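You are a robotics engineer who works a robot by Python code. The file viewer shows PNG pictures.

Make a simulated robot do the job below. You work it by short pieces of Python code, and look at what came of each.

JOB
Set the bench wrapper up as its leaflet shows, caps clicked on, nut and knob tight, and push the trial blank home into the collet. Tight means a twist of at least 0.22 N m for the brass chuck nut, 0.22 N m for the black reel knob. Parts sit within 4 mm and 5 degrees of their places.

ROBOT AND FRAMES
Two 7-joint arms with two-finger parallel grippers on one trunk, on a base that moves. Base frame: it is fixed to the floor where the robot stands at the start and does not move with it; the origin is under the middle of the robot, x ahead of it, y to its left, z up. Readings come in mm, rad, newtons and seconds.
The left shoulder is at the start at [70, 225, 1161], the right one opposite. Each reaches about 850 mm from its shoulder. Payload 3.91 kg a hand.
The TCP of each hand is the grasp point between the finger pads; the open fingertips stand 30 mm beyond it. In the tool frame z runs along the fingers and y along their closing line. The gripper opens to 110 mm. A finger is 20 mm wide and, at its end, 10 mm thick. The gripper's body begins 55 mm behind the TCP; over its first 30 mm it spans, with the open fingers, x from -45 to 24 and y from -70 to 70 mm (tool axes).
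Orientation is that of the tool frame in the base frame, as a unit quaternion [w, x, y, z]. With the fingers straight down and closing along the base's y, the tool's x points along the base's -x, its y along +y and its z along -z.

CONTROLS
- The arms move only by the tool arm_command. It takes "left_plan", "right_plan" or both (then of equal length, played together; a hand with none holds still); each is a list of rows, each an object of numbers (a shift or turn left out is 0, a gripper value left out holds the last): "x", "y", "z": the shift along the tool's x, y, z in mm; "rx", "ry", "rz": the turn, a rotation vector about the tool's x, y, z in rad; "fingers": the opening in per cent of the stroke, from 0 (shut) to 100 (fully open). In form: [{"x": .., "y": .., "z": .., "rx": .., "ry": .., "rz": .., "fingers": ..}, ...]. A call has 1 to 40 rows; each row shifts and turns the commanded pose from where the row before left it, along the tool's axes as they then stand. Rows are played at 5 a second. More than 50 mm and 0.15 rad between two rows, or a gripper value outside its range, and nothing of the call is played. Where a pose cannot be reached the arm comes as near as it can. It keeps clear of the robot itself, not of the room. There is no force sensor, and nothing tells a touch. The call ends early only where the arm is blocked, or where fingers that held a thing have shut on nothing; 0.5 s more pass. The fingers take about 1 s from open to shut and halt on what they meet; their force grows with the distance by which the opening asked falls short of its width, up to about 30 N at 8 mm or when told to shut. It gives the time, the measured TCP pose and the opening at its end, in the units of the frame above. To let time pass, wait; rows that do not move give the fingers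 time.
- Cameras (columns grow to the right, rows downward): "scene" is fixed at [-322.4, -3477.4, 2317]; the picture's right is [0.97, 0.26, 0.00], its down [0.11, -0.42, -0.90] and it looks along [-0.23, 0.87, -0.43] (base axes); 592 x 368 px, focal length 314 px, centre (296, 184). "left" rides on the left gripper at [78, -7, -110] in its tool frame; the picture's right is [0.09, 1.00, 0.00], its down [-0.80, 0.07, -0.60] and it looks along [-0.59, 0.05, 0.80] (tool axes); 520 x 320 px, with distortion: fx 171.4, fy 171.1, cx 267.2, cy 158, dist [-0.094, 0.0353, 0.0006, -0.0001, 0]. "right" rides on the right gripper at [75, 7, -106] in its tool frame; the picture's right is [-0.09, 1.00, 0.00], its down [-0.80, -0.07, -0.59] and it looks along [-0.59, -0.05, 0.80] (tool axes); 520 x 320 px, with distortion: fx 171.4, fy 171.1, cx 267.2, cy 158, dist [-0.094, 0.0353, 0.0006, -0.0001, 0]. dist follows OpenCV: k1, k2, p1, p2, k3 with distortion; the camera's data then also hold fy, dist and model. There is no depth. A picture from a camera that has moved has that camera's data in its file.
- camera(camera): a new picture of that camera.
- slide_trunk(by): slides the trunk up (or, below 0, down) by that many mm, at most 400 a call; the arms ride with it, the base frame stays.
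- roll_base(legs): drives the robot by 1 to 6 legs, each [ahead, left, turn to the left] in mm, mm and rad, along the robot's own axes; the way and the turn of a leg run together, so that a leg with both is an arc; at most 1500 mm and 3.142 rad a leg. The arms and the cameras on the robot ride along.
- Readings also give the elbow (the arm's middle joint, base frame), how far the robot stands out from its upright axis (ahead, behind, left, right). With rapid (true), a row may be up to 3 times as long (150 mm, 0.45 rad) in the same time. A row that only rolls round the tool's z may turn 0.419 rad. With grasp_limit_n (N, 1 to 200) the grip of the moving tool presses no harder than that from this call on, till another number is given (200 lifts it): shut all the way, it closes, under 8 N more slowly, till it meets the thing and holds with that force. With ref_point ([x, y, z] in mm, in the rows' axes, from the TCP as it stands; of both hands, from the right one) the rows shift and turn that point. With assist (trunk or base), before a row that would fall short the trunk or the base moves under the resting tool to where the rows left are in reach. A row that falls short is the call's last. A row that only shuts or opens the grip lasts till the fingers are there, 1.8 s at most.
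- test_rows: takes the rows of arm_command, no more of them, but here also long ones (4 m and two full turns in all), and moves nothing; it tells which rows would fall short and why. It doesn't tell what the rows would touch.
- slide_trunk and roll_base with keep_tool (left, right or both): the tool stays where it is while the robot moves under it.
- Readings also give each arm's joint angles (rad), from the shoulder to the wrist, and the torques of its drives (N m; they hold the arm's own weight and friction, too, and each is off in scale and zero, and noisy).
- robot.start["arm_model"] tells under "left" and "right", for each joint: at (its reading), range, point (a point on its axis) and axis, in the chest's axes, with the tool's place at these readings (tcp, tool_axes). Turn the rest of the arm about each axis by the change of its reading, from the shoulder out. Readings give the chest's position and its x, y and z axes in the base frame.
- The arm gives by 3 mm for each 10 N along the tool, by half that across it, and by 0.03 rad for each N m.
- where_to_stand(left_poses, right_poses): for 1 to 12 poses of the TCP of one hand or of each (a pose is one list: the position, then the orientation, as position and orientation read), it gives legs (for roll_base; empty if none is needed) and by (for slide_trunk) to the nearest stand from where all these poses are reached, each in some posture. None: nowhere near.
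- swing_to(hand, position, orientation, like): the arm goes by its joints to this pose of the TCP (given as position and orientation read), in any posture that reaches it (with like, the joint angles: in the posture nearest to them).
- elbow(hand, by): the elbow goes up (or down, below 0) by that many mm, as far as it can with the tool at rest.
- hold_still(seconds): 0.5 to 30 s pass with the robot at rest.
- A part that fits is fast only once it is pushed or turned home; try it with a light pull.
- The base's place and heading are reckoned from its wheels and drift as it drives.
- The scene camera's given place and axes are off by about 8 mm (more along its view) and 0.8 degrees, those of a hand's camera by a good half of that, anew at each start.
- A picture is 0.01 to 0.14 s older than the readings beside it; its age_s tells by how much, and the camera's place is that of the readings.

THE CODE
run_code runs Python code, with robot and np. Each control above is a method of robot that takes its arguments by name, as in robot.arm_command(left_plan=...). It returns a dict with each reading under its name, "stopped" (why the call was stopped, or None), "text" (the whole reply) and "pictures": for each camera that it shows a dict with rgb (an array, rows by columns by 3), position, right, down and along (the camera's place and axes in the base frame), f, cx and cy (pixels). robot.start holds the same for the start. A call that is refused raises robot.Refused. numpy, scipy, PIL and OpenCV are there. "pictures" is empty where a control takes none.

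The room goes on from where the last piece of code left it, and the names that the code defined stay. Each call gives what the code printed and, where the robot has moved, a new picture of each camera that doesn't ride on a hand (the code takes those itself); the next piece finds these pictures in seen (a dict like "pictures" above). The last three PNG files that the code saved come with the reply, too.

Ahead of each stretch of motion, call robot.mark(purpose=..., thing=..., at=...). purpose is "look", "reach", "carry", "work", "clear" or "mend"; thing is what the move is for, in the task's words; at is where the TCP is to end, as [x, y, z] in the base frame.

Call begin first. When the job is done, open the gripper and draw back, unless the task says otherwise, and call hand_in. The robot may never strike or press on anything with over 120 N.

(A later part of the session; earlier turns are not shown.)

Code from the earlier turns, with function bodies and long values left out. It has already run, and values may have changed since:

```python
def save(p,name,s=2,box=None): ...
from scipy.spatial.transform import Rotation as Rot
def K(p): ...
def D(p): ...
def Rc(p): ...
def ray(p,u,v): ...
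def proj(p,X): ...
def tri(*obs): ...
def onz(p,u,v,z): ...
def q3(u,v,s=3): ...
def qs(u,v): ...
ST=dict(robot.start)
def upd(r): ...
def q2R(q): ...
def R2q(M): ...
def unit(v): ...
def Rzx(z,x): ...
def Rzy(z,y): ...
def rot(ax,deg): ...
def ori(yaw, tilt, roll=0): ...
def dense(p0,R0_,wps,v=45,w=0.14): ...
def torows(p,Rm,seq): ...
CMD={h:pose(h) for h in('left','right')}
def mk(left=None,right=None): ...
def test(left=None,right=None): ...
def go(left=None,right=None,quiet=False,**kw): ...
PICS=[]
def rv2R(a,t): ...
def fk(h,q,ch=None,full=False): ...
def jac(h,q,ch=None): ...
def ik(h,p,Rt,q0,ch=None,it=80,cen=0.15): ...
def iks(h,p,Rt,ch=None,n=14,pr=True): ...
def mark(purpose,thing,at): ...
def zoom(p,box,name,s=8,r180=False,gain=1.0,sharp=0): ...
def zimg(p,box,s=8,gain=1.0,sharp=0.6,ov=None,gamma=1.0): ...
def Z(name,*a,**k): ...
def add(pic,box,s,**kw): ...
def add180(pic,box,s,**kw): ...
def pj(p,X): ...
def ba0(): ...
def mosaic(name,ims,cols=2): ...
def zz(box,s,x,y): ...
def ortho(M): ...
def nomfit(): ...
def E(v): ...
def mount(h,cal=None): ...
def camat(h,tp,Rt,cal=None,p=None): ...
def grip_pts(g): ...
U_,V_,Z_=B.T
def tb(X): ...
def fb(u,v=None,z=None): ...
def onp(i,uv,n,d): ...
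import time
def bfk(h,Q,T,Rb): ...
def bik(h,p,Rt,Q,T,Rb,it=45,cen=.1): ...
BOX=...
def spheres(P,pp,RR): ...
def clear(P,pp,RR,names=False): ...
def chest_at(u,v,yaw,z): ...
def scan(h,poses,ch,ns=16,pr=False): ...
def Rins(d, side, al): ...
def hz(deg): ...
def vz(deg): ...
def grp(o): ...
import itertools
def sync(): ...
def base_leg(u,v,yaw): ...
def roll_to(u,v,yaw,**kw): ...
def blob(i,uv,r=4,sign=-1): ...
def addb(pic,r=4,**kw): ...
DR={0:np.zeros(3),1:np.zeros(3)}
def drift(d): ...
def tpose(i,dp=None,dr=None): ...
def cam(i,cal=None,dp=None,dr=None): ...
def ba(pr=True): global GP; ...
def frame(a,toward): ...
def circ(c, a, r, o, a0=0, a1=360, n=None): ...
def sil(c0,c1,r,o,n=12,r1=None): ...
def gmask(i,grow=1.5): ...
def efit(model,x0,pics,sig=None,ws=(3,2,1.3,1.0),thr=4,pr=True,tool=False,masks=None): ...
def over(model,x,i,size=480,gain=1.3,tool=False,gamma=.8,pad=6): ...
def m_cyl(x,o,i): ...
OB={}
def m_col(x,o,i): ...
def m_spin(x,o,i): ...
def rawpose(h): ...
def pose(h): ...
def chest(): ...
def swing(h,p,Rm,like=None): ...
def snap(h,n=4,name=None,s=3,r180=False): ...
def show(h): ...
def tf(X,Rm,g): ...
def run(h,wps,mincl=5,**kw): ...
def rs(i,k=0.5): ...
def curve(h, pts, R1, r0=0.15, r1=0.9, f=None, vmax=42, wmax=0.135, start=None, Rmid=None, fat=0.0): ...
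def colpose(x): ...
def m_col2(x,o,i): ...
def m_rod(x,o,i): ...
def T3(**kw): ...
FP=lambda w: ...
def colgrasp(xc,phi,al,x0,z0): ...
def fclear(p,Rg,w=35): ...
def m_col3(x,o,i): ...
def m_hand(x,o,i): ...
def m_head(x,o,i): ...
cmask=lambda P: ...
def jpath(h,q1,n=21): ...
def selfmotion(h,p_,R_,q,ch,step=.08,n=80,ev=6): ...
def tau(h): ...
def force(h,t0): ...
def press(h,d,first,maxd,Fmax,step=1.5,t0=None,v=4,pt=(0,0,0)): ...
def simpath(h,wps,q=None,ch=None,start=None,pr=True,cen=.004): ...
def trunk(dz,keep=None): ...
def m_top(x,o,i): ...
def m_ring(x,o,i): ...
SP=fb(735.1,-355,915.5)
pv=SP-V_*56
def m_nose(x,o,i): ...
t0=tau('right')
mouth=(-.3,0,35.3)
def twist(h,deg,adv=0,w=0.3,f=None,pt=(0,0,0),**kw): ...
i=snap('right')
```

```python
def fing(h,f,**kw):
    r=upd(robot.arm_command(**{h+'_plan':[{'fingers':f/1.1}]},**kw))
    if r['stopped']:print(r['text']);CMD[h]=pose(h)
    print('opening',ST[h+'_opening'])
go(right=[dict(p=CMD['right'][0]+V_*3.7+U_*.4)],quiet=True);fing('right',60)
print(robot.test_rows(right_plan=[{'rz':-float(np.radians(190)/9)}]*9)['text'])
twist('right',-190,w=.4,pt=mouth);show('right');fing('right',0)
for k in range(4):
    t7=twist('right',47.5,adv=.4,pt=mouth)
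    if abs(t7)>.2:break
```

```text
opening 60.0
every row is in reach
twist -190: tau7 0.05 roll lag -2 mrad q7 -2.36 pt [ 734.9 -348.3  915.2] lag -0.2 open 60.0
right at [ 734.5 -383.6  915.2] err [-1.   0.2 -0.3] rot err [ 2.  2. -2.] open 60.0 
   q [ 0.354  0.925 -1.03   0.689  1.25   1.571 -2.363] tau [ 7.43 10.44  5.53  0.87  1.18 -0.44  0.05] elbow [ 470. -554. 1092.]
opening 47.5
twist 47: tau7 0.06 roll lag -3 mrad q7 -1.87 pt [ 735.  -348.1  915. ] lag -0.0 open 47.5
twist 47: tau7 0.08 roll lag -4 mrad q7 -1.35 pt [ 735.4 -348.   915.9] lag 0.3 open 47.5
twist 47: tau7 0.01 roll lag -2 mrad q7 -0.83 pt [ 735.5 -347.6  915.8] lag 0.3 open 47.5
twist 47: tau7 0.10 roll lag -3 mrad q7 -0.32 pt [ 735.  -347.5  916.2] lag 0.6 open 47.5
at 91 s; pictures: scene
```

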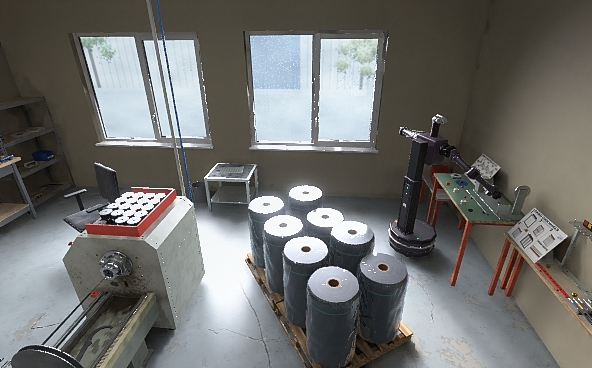

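```python
fing('right',60)
twist('right',-200,w=.4,pt=mouth);fing('right',0);done=0
for k in range(5):
    t7=twist('right',40,adv=.2,pt=mouth);done+=40
    if abs(t7)>.2:break
print(done)
```

```text
opening 59.8
twist -200: tau7 0.07 roll lag -3 mrad q7 -2.51 pt [ 736.2 -347.   915.1] lag 0.1 open 59.8
opening 47.8
twist 40: tau7 0.07 roll lag -2 mrad q7 -2.04 pt [ 735.9 -346.8  914.7] lag 0.1 open 47.8
twist 40: tau7 0.07 roll lag -3 mrad q7 -1.61 pt [ 733.9 -347.8  914.5] lag 1.3 open 47.8
twist 40: tau7 0.05 roll lag -8 mrad q7 -1.18 pt [ 733.2 -347.6  914.9] lag 1.3 open 47.8
twist 40: tau7 0.07 roll lag -8 mrad q7 -0.74 pt [ 734.  -347.4  915.9] lag 1.3 open 47.8
twist 40: tau7 0.06 roll lag -3 mrad q7 -0.30 pt [ 734.3 -347.2  916.6] lag 1.3 open 47.8
200
at 101 s; pictures: scene
```

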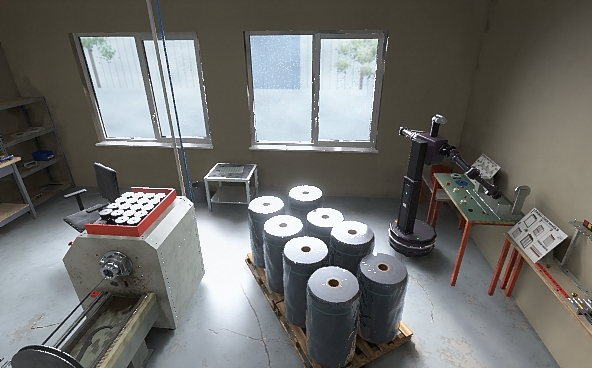

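```python
i=snap('right',s=0)
def m_nut(x,o,i):
    c=lambda v:fb(x['u'],v,x['z']);return [circ(c(-318),V_,25.7,o,-85,85),circ(c(x['vf']),V_,21.8,o,110,250),circ(c(x['vm']),V_,23.2,o,-50,50)]
ims=[]
for k in(22,23,i):
    xx=efit(m_nut,dict(u=735,z=915.5,vf=-380,vm=-349),[k]);ims.append(over(m_nut,xx,k,500,gain=1.5))
mosaic('a.png',ims,3)
```

```text
pic 24 right
u=734.33(0.11) z=914.62(0.12) vf=-379.45(0.23) vm=-347.34(0.60) | 22:n44,0.26
u=734.66(0.18) z=915.55(0.13) vf=-376.93(0.25) vm=-346.78(0.75) | 23:n44,0.23
u=735.05(0.14) z=916.28(0.14) vf=-375.57(0.25) vm=-345.08(0.64) | 24:n39,0.20
at 101 s; pictures: a.png
```

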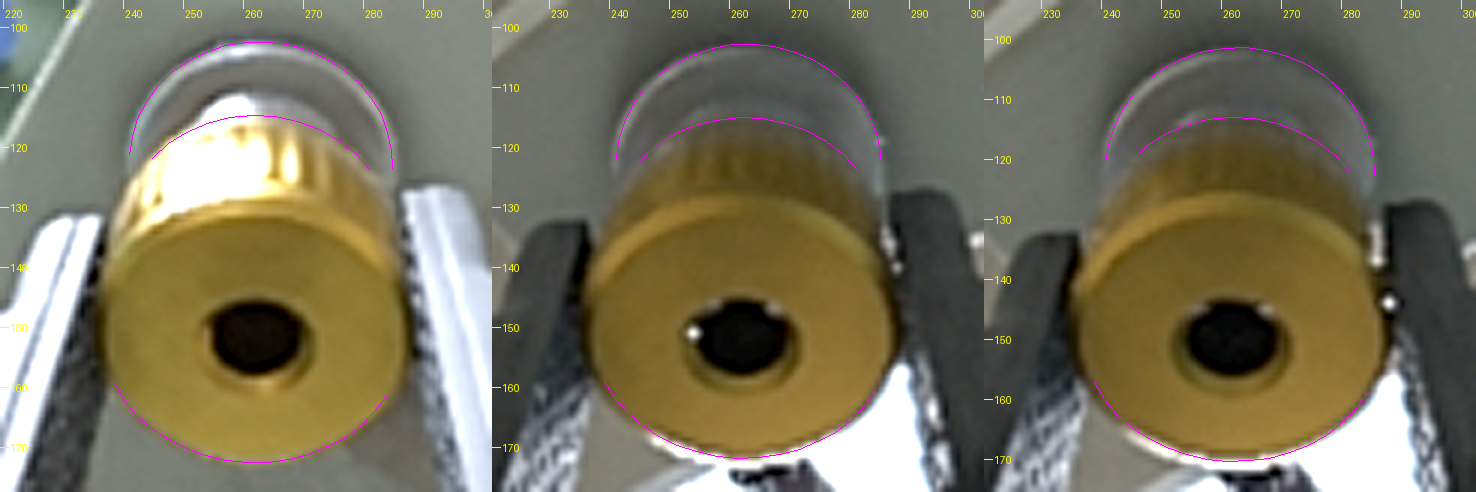

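```python
for st_ in range(2):
    fing('right',60)
    twist('right',-200,w=.4,pt=mouth);fing('right',0);done=0
    for k in range(5):
        t7=twist('right',40,adv=.1,pt=mouth);done+=40
        if abs(t7)>.2:break
    if abs(t7)>.2:break
print(done)
```

```text
opening 59.7
twist -200: tau7 0.02 roll lag 5 mrad q7 -2.49 pt [ 735.9 -345.8  915.4] lag -0.1 open 59.7
opening 47.0
twist 40: tau7 0.08 roll lag 1 mrad q7 -2.03 pt [ 735.1 -345.   914.3] lag -0.8 open 47.0
twist 40: tau7 0.09 roll lag -7 mrad q7 -1.60 pt [ 734.9 -344.7  914.3] lag -1.0 open 47.0
twist 40: tau7 0.04 roll lag -2 mrad q7 -1.17 pt [ 733.8 -345.   915.2] lag -0.6 open 47.0
twist 40: tau7 0.02 roll lag -4 mrad q7 -0.73 pt [ 733.7 -344.8  915.2] lag -0.7 open 47.0
twist 40: tau7 0.06 roll lag -5 mrad q7 -0.29 pt [ 733.8 -344.7  915.3] lag -0.7 open 47.0
opening 60.4
twist -200: tau7 0.04 roll lag 6 mrad q7 -2.49 pt [ 736.6 -345.1  914.4] lag -0.3 open 60.4
opening 47.3
twist 40: tau7 0.08 roll lag -3 mrad q7 -2.03 pt [ 736.4 -345.6  914.5] lag 0.3 open 47.3
twist 40: tau7 0.06 roll lag -1 mrad q7 -1.60 pt [ 736.1 -345.4  914.4] lag 0.2 open 47.3
twist 40: tau7 0.07 roll lag -4 mrad q7 -1.17 pt [ 733.8 -344.4  914.3] lag -0.7 open 47.3
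twist 40: tau7 -0.01 roll lag -5 mrad q7 -0.72 pt [ 733.6 -344.2  914.6] lag -0.8 open 47.3
twist 40: tau7 0.06 roll lag 0 mrad q7 -0.29 pt [ 733.7 -344.   914.8] lag -0.9 open 47.3
200
at 119 s; pictures: scene
```

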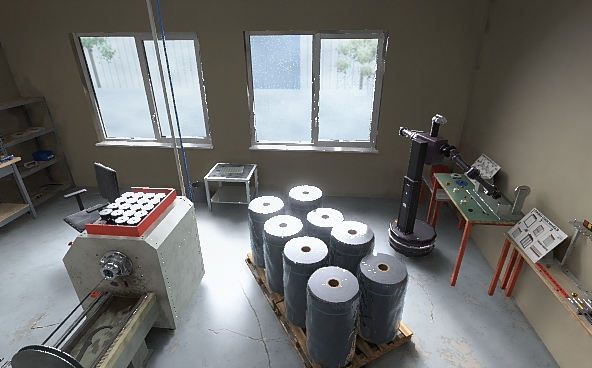

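```python
i=snap('right',8,s=0);ims=[]
for k in(23,24,i):
    xx=efit(m_nut,dict(u=735,z=915.5,vf=-376,vm=-346),[k]);ims.append(zimg(k,(230,95,294,178),8,1.8,gamma=.8))
mosaic('a.png',ims,3)
zoom(PICS[3],(280,0,365,60),'b.png',16,True,1.3,1.0)
```

```text
pic 25 right
u=734.86(0.13) z=915.77(0.15) vf=-379.17(0.22) vm=-346.99(0.74) | 23:n43,0.25
u=735.05(0.14) z=916.28(0.14) vf=-375.53(0.25) vm=-345.02(0.63) | 24:n39,0.16
u=733.76(0.12) z=915.25(0.15) vf=-372.64(0.23) vm=-342.14(0.74) | 25:n44,0.23
at 119 s; pictures: a.png, b.png
```

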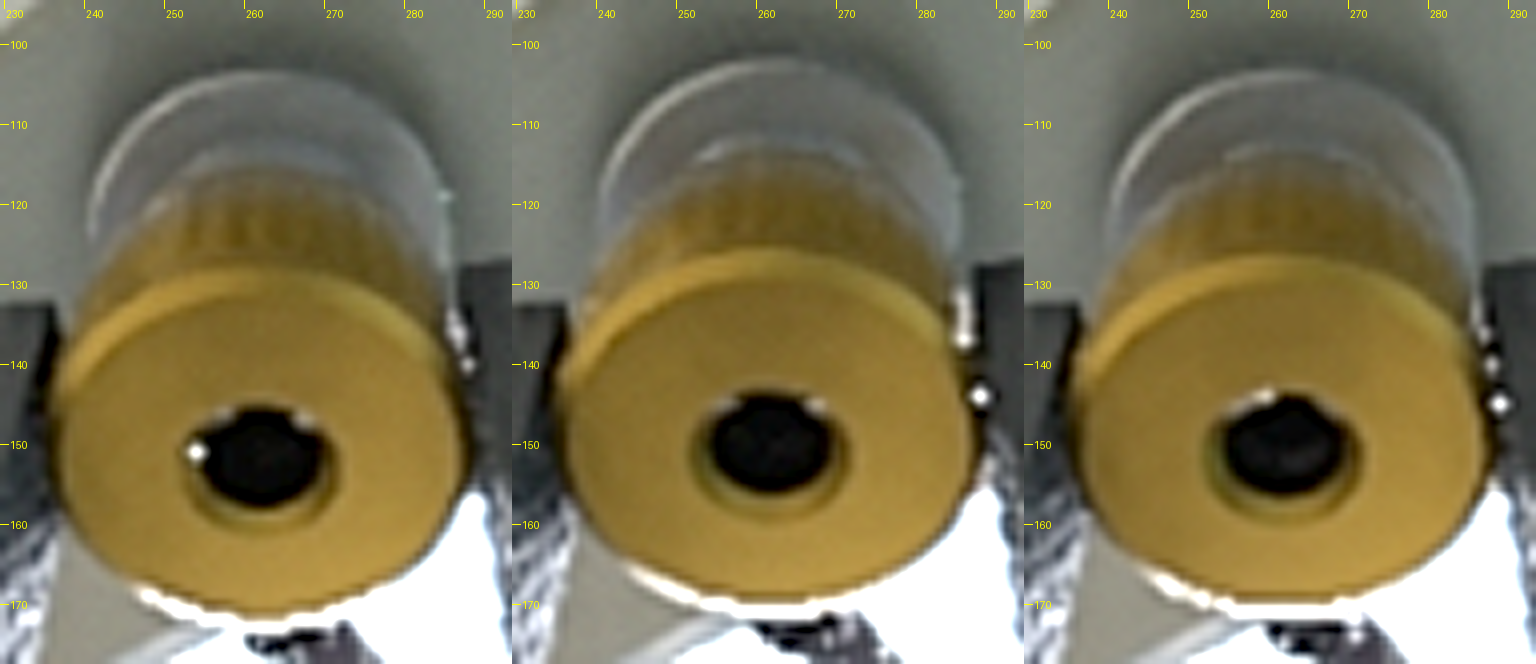

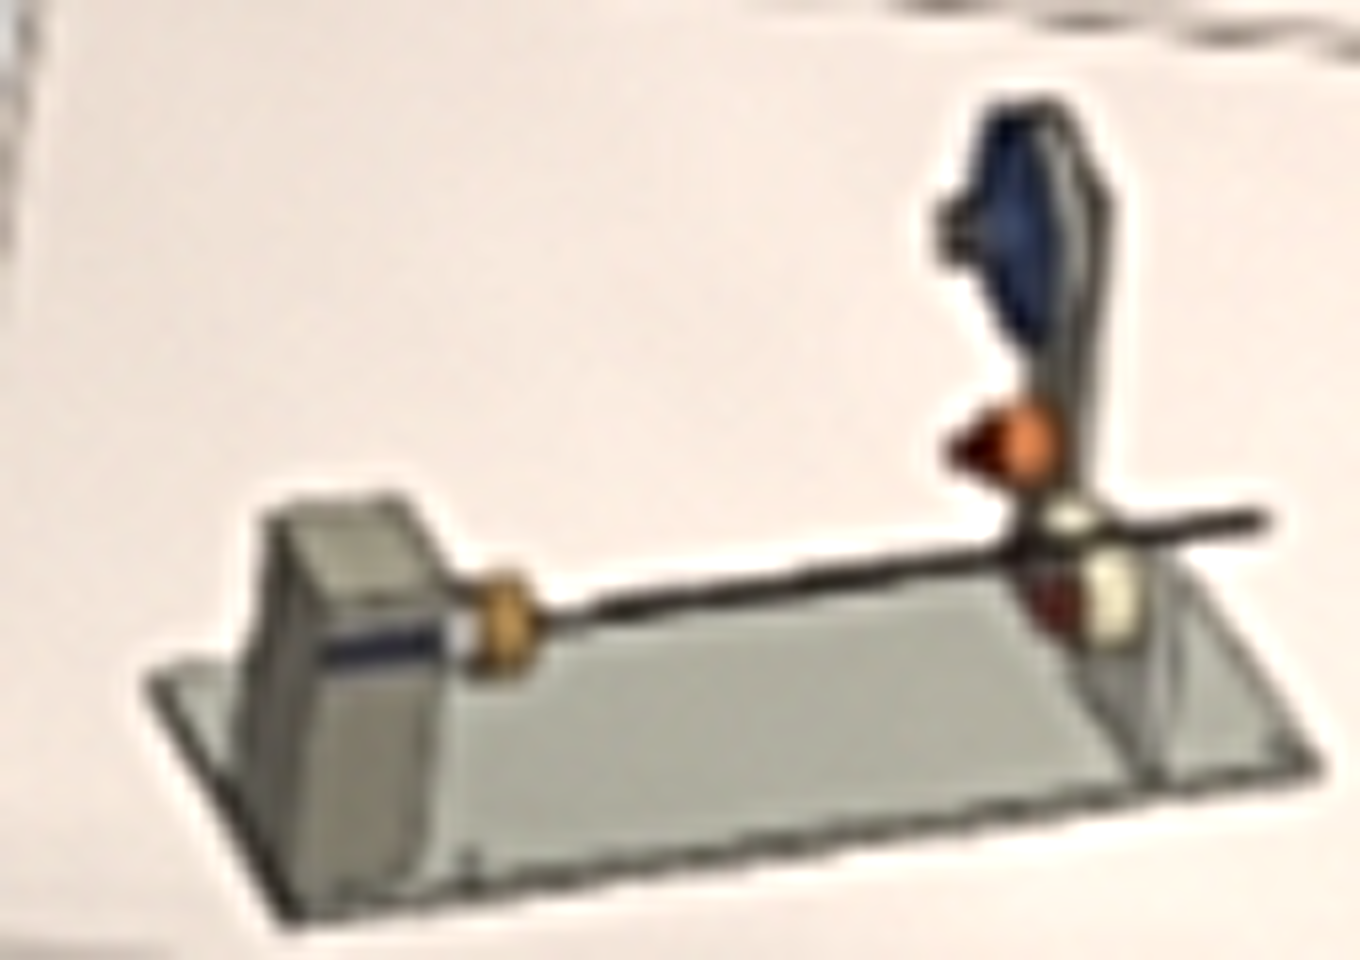

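```python
fing('right',60)
twist('right',-200,w=.4,adv=1.5,pt=mouth);fing('right',0);done=0
for k in range(7):
    t7=twist('right',200/7,adv=.12,pt=mouth);done+=200/7
    if abs(t7)>.2:break
print(done)
i=snap('right',8,s=0);xx=efit(m_nut,dict(u=735,z=915.5,vf=-372,vm=-342),[i]);Z('a.png',i,(230,95,294,178),8,1.5,gamma=.8)
```

```text
opening 60.4
twist -200: tau7 0.04 roll lag 7 mrad q7 -2.49 pt [ 735.  -343.   915.8] lag -0.4 open 60.4
opening 47.4
twist 28: tau7 0.04 roll lag 1 mrad q7 -2.15 pt [ 735.2 -343.9  914.8] lag 0.6 open 47.4
twist 28: tau7 0.10 roll lag -2 mrad q7 -1.84 pt [ 735.2 -343.7  914.8] lag 0.5 open 47.4
twist 28: tau7 0.12 roll lag -4 mrad q7 -1.54 pt [ 735.1 -343.6  914.8] lag 0.6 open 47.4
twist 28: tau7 0.01 roll lag -4 mrad q7 -1.22 pt [ 736.1 -342.5  915.1] lag -0.4 open 47.4
twist 28: tau7 0.39 roll lag 8 mrad q7 -0.91 pt [ 736.5 -342.3  915.4] lag -0.5 open 47.0
142.85714285714286
pic 26 right
u=734.84(0.11) z=914.86(0.14) vf=-372.94(0.18) vm=-342.13(0.54) | 26:n42,0.19
at 127 s; pictures: scene, a.png
```

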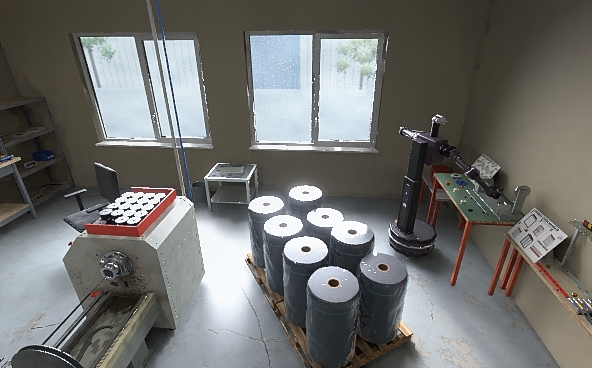

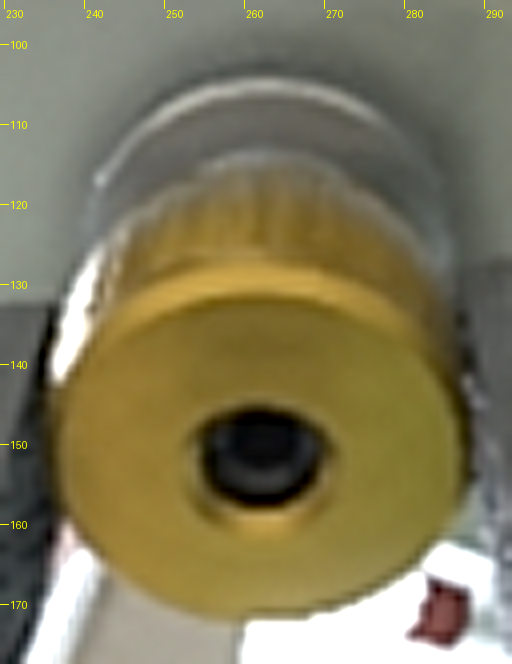

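```python
t7=twist('right',4,pt=mouth)
```

```text
twist 4: tau7 0.63 roll lag 16 mrad q7 -0.87 pt [ 736.6 -342.3  915.4] lag -0.5 open 47.0
at 128 s; pictures: scene
```

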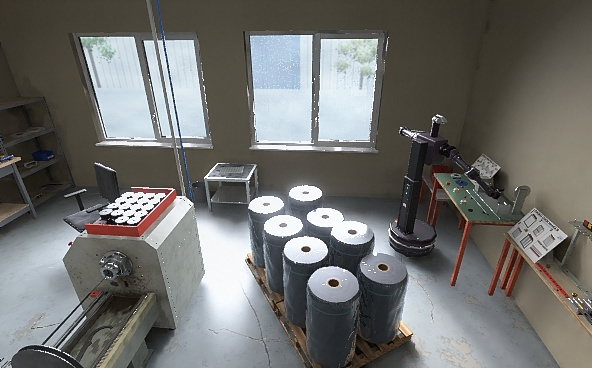

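```python
def m_tape(x,o,i): return m_cyl(x,o,i)+[circ(fb(x['u'],x['v'],x['zt']),Z_,x['ri'],o)]
OB['tape']=efit(m_tape,dict(u=608,v=76,zt=831,zb=811,r=49,ri=24),[0,1,9,18,21])
def m_blue(x,o,i):
    f=lambda z:fb(x['u'],x['v'],z);return [circ(f(x['zd']),Z_,x['R'],o),circ(f(x['zt']),Z_,x['r'],o),circ(f(x['zt']),Z_,x['ri'],o,n=20)]+sil(f(x['zd']+2),f(x['zt']),x['r'],o,6)
OB['blue']=efit(m_blue,dict(u=609.5,v=-91.8,zt=833,zd=811,R=59,r=14,ri=5),[0,1,6,9,18,21])
mosaic('a.png',[over(m_tape,OB['tape'],k,gain=1) for k in(1,9,18)]+[over(m_blue,OB['blue'],k,gain=1) for k in(9,18,21)],3)
def side_at(X,ch,k=1.0):
    sh=ch[0]+ch[1]@[66,227,0];d=tb(X-sh);return k*np.degrees(np.arctan2(d[1],d[0]))
JOBS=[('orange',(456,-127,835),(845,-690,910),-22),('w2',(483,-302,835),(759,-690,899),-22),('w1',(461,-560,835),(707,-690,899),-22),('cap3',(590,-191,830),(845,-660,910),-15),('cap2',(526,-226,830),(759,-660,899),-15),('cap1',(533,-419,830),(707,-660,899),-15),('tape',(608,76,835),(848,-690,1037),-15),('blue',(610,-92,845),(848,-670,1037),-15),('knob',(477,-698,832),(848,-645,1037),0)]
def simall(ch,pr=False,sdk=.6):
    out=[];q=None;st=None
    for nm,a,b,al in JOBS:
        A=fb(a);Bp=fb(b);Ra=Rins(-Z_,hz(side_at(A,ch,sdk)),al);Rb=Rins(-V_,vz(-15 if al else 40),al)
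        if q is None: q=bik('left',A,Ra,np.array([[.5,1.2,-1.5,2,0,-.7,-1.2]]),*ch)[0][0];w=[];st=(A,Ra)
        else: w=curve('left',[st[0]+V_*70,fb(650,(a[1]-600)/2,max(950,b[2]-30)),A+Z_*60],Ra,.15,.95,start=st)+[dict(p=A)]
        w+=curve('left',[A+Z_*90,fb(650,min(-500,a[1]) if a[1]>-600 else -600,max(950,b[2]-30)),Bp+V_*50],Rb,.12,.85,start=(A,Ra))+[dict(p=Bp)]
        mm=9;me=0;mc=999;Q=q[None]
        for p_,R_,f in dense(*st,w):
            Q,e,mg,P,pp,RR=bik('left',p_,R_,Q,*ch,it=7,cen=.01);mm=min(mm,mg[0]);me=max(me,e[0]);mc=min(mc,clear(P,pp,RR)[0])
        q=Q[0];st=(Bp,Rb);out.append(mm if me<10 else -me/1000)
        if pr:print(nm,'%.2f %.0f %.0f'%(mm,me,mc),q.round(2))
    return np.array(out)
t0_=time.time()
for k in itertools.product((150,190),(-510,-570),(-14,0),(1272,1350)):
    print(k,simall(chest_at(*k)).round(2))
print(time.time()-t0_)
```

```text
u=609.54(0.10) v=76.96(0.09) zt=829.71(0.09) zb=811.67(0.14) r=54.89(0.10) ri=25.44(0.10) | 0:n59,0.19 1:n94,0.11 9:n94,0.19 18:n26,0.25 21:n89,0.30
u=609.67(0.06) v=-92.74(0.06) zt=833.77(0.06) zd=814.38(0.07) R=65.00(0.06) r=16.41(0.07) ri=4.98(0.11) | 0:n114,0.19 1:n109,0.28 6:n44,0.22 9:n105,0.17 18:n100,0.24 21:n103,0.27
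(150, -510, -14, 1272) [0.01 0.   0.   0.34 0.18 0.24 0.43 0.31 0.03]
(150, -510, -14, 1350) [-0.03 -0.02  0.42 -0.04 -1.15 -0.11 -0.15 -0.12 -0.15]
(150, -510, 0, 1272) [-0.03 -0.02  0.31 -0.04 -1.15 -1.15 -1.3  -1.22 -1.22]
(150, -510, 0, 1350) [-0.07 -0.06 -0.02 -0.08 -0.07 -0.02 -0.03 -0.02 -1.1 ]
(150, -570, -14, 1272) [0.07 0.01 0.01 0.37 0.21 0.18 0.37 0.   0.  ]
(150, -570, -14, 1350) [-0.02  0.09  0.32 -0.03 -0.02  0.38  0.65  0.3   0.03]
(150, -570, 0, 1272) [-0.01 -1.16 -1.15 -1.23 -1.22 -1.16 -1.34 -1.23 -1.22]
(150, -570, 0, 1350) [-0.05 -0.05  0.32 -0.07 -0.06  0.09 -0.02  0.09 -0.05]
(190, -510, -14, 1272) [-0.05 -0.05 -0.01  0.21  0.06  0.14  0.33  0.17 -0.01]
(190, -510, -14, 1350) [0.12 0.14 0.34 0.09 0.23 0.32 0.46 0.36 0.05]
(190, -510, 0, 1272) [ 0.03  0.03  0.    0.09  0.2   0.3   0.36  0.29 -0.05]
(190, -510, 0, 1350) [-0.05 -1.13 -1.12 -1.2  -1.19 -1.12 -1.29 -1.19 -1.18]
(190, -570, -14, 1272) [-0.01 -0.04 -0.02  0.24  0.1   0.03  0.02 -0.02  0.  ]
(190, -570, -14, 1350) [ 0.17  0.13  0.24  0.33  0.26  0.    0.   -0.02  0.  ]
(190, -570, 0, 1272) [ 0.08  0.03  0.    0.32  0.24  0.24  0.37  0.36 -0.01]
(190, -570, 0, 1350) [-0.03 -0.02  0.33 -0.04 -0.04  0.26  0.37  0.13 -0.02]
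13.041358947753906
at 128 s; pictures: a.png
```

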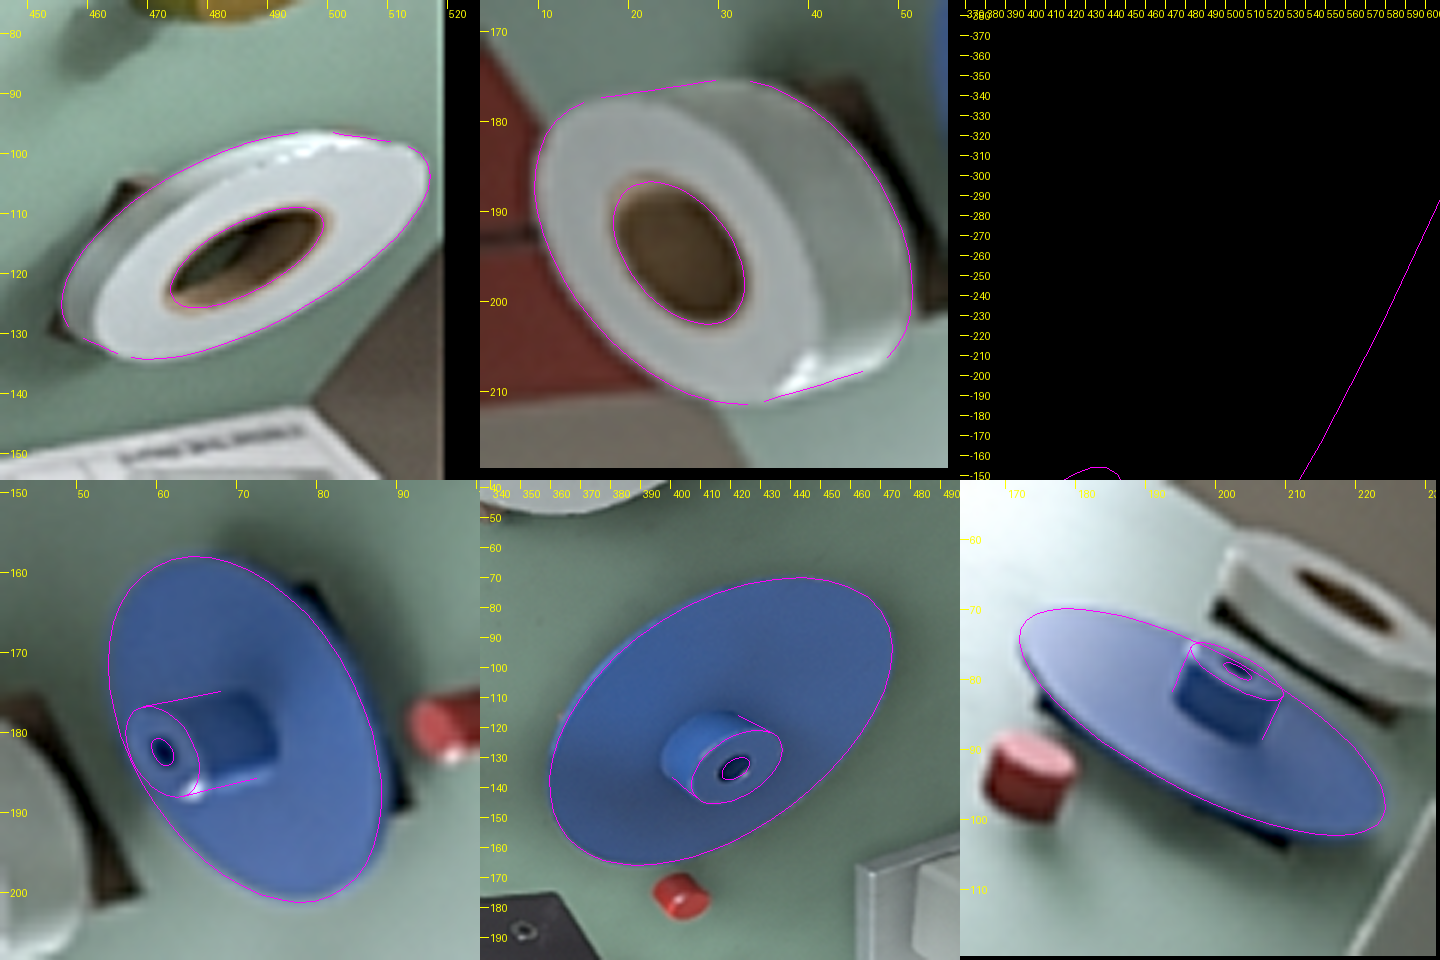

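```python
for k in itertools.product((150,180),(-500,-540),(-20,-30),(1290,1330,1370)):
    o=simall(chest_at(*k));print(k,o.round(2),o.min().round(2))
```

```text
(150, -500, -20, 1290) [0.   0.   0.01 0.3  0.15 0.22 0.42 0.32 0.07] 0.0
(150, -500, -20, 1330) [ 0.11  0.12  0.27  0.06 -1.13 -0.14 -0.17 -0.14 -0.13] -1.13
(150, -500, -20, 1370) [-0.02 -0.8   0.15 -0.03 -0.04  0.42  0.56  0.46  0.11] -0.8
(150, -500, -30, 1290) [-0.02 -0.03 -0.02  0.21  0.08  0.12  0.25 -0.01  0.  ] -0.03
(150, -500, -30, 1330) [0.07 0.06 0.22 0.29 0.17 0.21 0.24 0.   0.  ] 0.0
(150, -500, -30, 1370) [0.18 0.17 0.32 0.09 0.24 0.32 0.52 0.39 0.36] 0.09
(150, -540, -20, 1290) [0.04 0.01 0.03 0.32 0.17 0.18 0.39 0.   0.  ] 0.0
(150, -540, -20, 1330) [ 0.14  0.12  0.25  0.22  0.26  0.04  0.05 -0.02  0.  ] -0.02
(150, -540, -20, 1370) [-0.05 -1.47 -0.97 -1.03 -1.01 -0.94 -0.91 -0.46 -0.95] -1.47
(150, -540, -30, 1290) [ 0.01 -0.03 -0.02  0.24  0.11  0.09  0.12 -0.06  0.  ] -0.06
(150, -540, -30, 1330) [ 0.11  0.06  0.15  0.32  0.2   0.    0.   -0.08  0.  ] -0.08
(150, -540, -30, 1370) [ 0.22  0.18  0.27  0.12 -0.01  0.   -0.02 -0.04  0.  ] -0.04
(180, -500, -20, 1290) [-0.04 -0.03  0.    0.21  0.07  0.15  0.33  0.13  0.  ] -0.04
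(180, -500, -20, 1330) [0.05 0.07 0.21 0.29 0.17 0.24 0.4  0.2  0.  ] 0.0
(180, -500, -20, 1370) [ 0.13  0.18  0.37 -0.02  0.09  0.35  0.48  0.37  0.2 ] -0.02
(180, -500, -30, 1290) [-0.06 -0.07 -0.04  0.13  0.01  0.    0.05 -0.05  0.  ] -0.07
(180, -500, -30, 1330) [0.02 0.   0.17 0.21 0.11 0.15 0.23 0.   0.  ] 0.0
(180, -500, -30, 1370) [ 0.14  0.13  0.28  0.31  0.22  0.04  0.   -0.02  0.  ] -0.02
(180, -540, -20, 1290) [-0.01 -0.03 -0.02  0.22  0.09  0.11  0.22  0.    0.  ] -0.03
(180, -540, -20, 1330) [0.08 0.06 0.2  0.31 0.19 0.14 0.18 0.   0.  ] 0.0
(180, -540, -20, 1370) [ 0.19  0.17  0.31  0.09  0.    0.    0.   -0.02  0.  ] -0.02
(180, -540, -30, 1290) [-0.03 -0.07 -0.07  0.16  0.04 -0.03  0.03 -0.08  0.  ] -0.08
(180, -540, -30, 1330) [ 0.06  0.01  0.11  0.24  0.14  0.    0.   -0.07  0.  ] -0.07
(180, -540, -30, 1370) [ 0.18  0.13  0.23  0.34  0.25  0.01  0.   -0.04  0.  ] -0.04
at 128 s; pictures: none, as the robot has not moved
```

```python
chB=chest_at(160,-490,-28,1368);print(simall(chB,True))
Rob=Rzx(fb(.7,.38,-.55),Z_);pob=fb(625,-830,1030)
mark('clear','brass chuck nut',pob)
fing('right',64)
run('right',[dict(p=CMD['right'][0]-V_*36,v=18)])
trunk(95)
i=snap('right')
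w=curve('right',[fb(600,-480,1060),fb(560,-720,1060),pob],Rob,.02,.7)
q1=simpath('right',w);test(right=w)
Q=q1[None]
for t in np.linspace(0,1,21):
    ch=chest_at(146+14*t,-204-286*t,24.6-52.6*t,1368);Q,e,mg,P,pp,RR=bik('right',pob,Rob,Q,*ch,it=8,cen=.004)
    if round(t*20)%4==0:print(Q[0].round(2),e.round(),mg.round(2))
```

```text
orange 0.16 0 -6 [ 0.72  0.26 -1.18  0.4   0.23  0.75 -0.38]
w2 0.16 0 -2 [ 0.58  0.48 -1.36  0.9   0.46  0.47 -0.31]
w1 0.34 0 29 [ 0.61  0.54 -1.61  1.07  0.67  0.29 -0.22]
cap3 0.09 1 -25 [ 0.79  0.19 -1.13  0.12  0.08  1.06 -0.47]
cap2 0.18 0 -38 [ 0.71  0.46 -1.78  0.71  0.83  0.53  0.11]
cap1 0.09 0 1 [ 0.76  0.54 -1.97  0.95  0.93  0.34  0.07]
tape 0.10 0 -25 [ 1.14  0.58 -2.05  0.9   0.76  0.37  0.34]
blue 0.00 19 30 [ 1.16  0.62 -2.11  0.93  0.81  0.36  0.37]
knob 0.00 7 19 [ 0.95  0.46 -1.75  0.46  0.9   0.97 -0.47]
[ 0.159  0.163  0.337  0.088  0.18   0.091  0.102 -0.019  0.   ]
opening 64.5
sim right clear (39, 'plate') margin 0.48 err 0.0 [ 0.23  1.14 -0.87  0.94  0.28  1.53 -0.85] elb [ 455. -599. 1138.]
right at [ 735.4 -414.3  915.1] err [-0.1 -0.2 -0.4] rot err [-1.  4. -4.] open 64.5 
   q [ 0.208  1.148 -0.853  0.969  0.288  1.511 -0.85 ] tau [ 7.   11.96  6.38  0.62  1.54  0.12 -0.08] elbow [ 451. -600. 1139.]
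chest z 1270.7 -> 1367.1
pic 27 right
sim right clear (85, 'disc') margin 0.00 err 103.4 [-0.61  1.23 -2.48  0.03  1.43 -0.9  -0.14] elb [ 347. -664. 1284.]
17 rows: every row is in reach
[-0.57  1.25 -2.57  0.03  1.41 -0.99 -0.14] [85.] [0.]
[ 0.72  1.78 -1.96  1.27  0.74  0.65 -1.44] [0.] [0.61]
[ 0.65  1.73 -1.52  1.56  0.23  0.52 -1.78] [0.] [0.84]
[ 0.74  1.51 -1.34  1.68 -0.1   0.33 -1.95] [0.] [0.84]
[ 0.85  1.21 -1.3   1.71 -0.31  0.15 -2.03] [0.] [0.81]
[ 0.94  0.89 -1.34  1.67 -0.42 -0.   -2.07] [0.] [0.84]
at 131 s; pictures: scene, r.png
```

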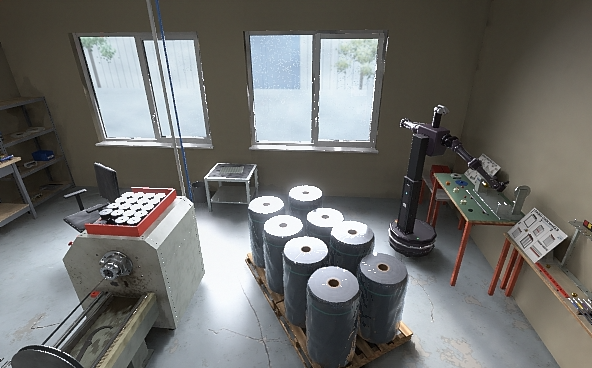

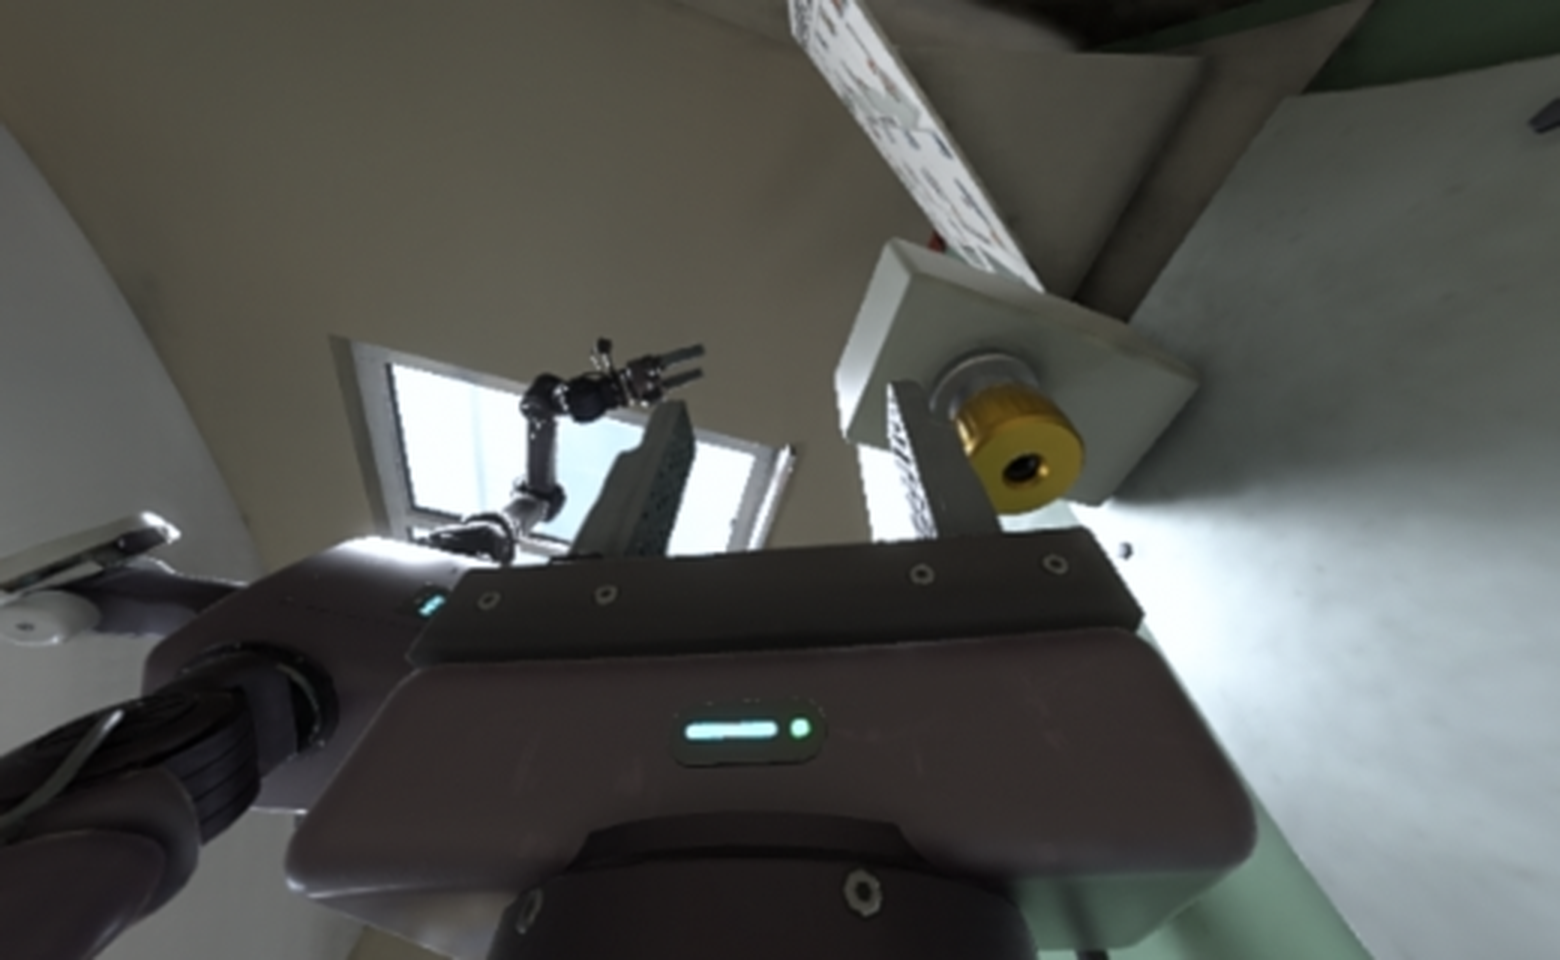

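```python
BOX['spin']=((711,-374,891),(759,-311,940))
pob=fb(595,-815,1060)
run('right',curve('right',[fb(600,-480,1070),fb(550,-720,1080),pob],Rob,.02,.7,f=110))
i1=snap('right',s=0)
mark('reach','orange roller',fb(456,-127,835))
STAND=2;DR[2]=DR[1].copy()
roll_to(183,-495,-24,keep_tool='right');show('right');show('left')
i2=snap('right');i3=snap('left')
```

```text
sim right clear (85, 'disc') margin 0.00 err 124.3 [-0.14  1.44 -2.53  0.44  1.47 -0.45 -0.64] elb [ 406. -656. 1320.]
right at [ 596.1 -816.1 1057.7] err [ 1.1 -1.1 -2.3] rot err [ 1. -0.  2.] open 109.7 
   q [ 1.286  2.025 -2.541  1.047  0.906  0.871 -1.304] tau [-4.19  4.22  4.75 -2.84  2.05 -0.45 -0.02] elbow [ 309. -677. 1384.]
pic 28 right
base [ 183.242 -498.952    0.   ] -23.095578642165922
right at [ 602.8 -811.2 1057.1] err [0. 0. 0.] rot err [0. 0. 0.] open 109.7 
   q [ 0.682  1.147 -1.089  1.986 -0.429 -0.094 -2.046] tau [ 9.26  4.35  7.67  3.18  2.    0.12 -0.02] elbow [  141. -1011.  1265.]
left at [ 746.3 -322.1 1114.1] err [0. 0. 0.] rot err [0. 0. 0.] open 109.8 
   q [ 1.943  1.576 -2.051  2.246 -1.114 -0.576 -0.674] tau [ 8.11 -4.46  6.88  1.58  0.8  -0.44 -0.07] elbow [ 474.  -47. 1365.]
pic 29 right
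pic 30 left
at 144 s; pictures: scene, r.png, l.png
```

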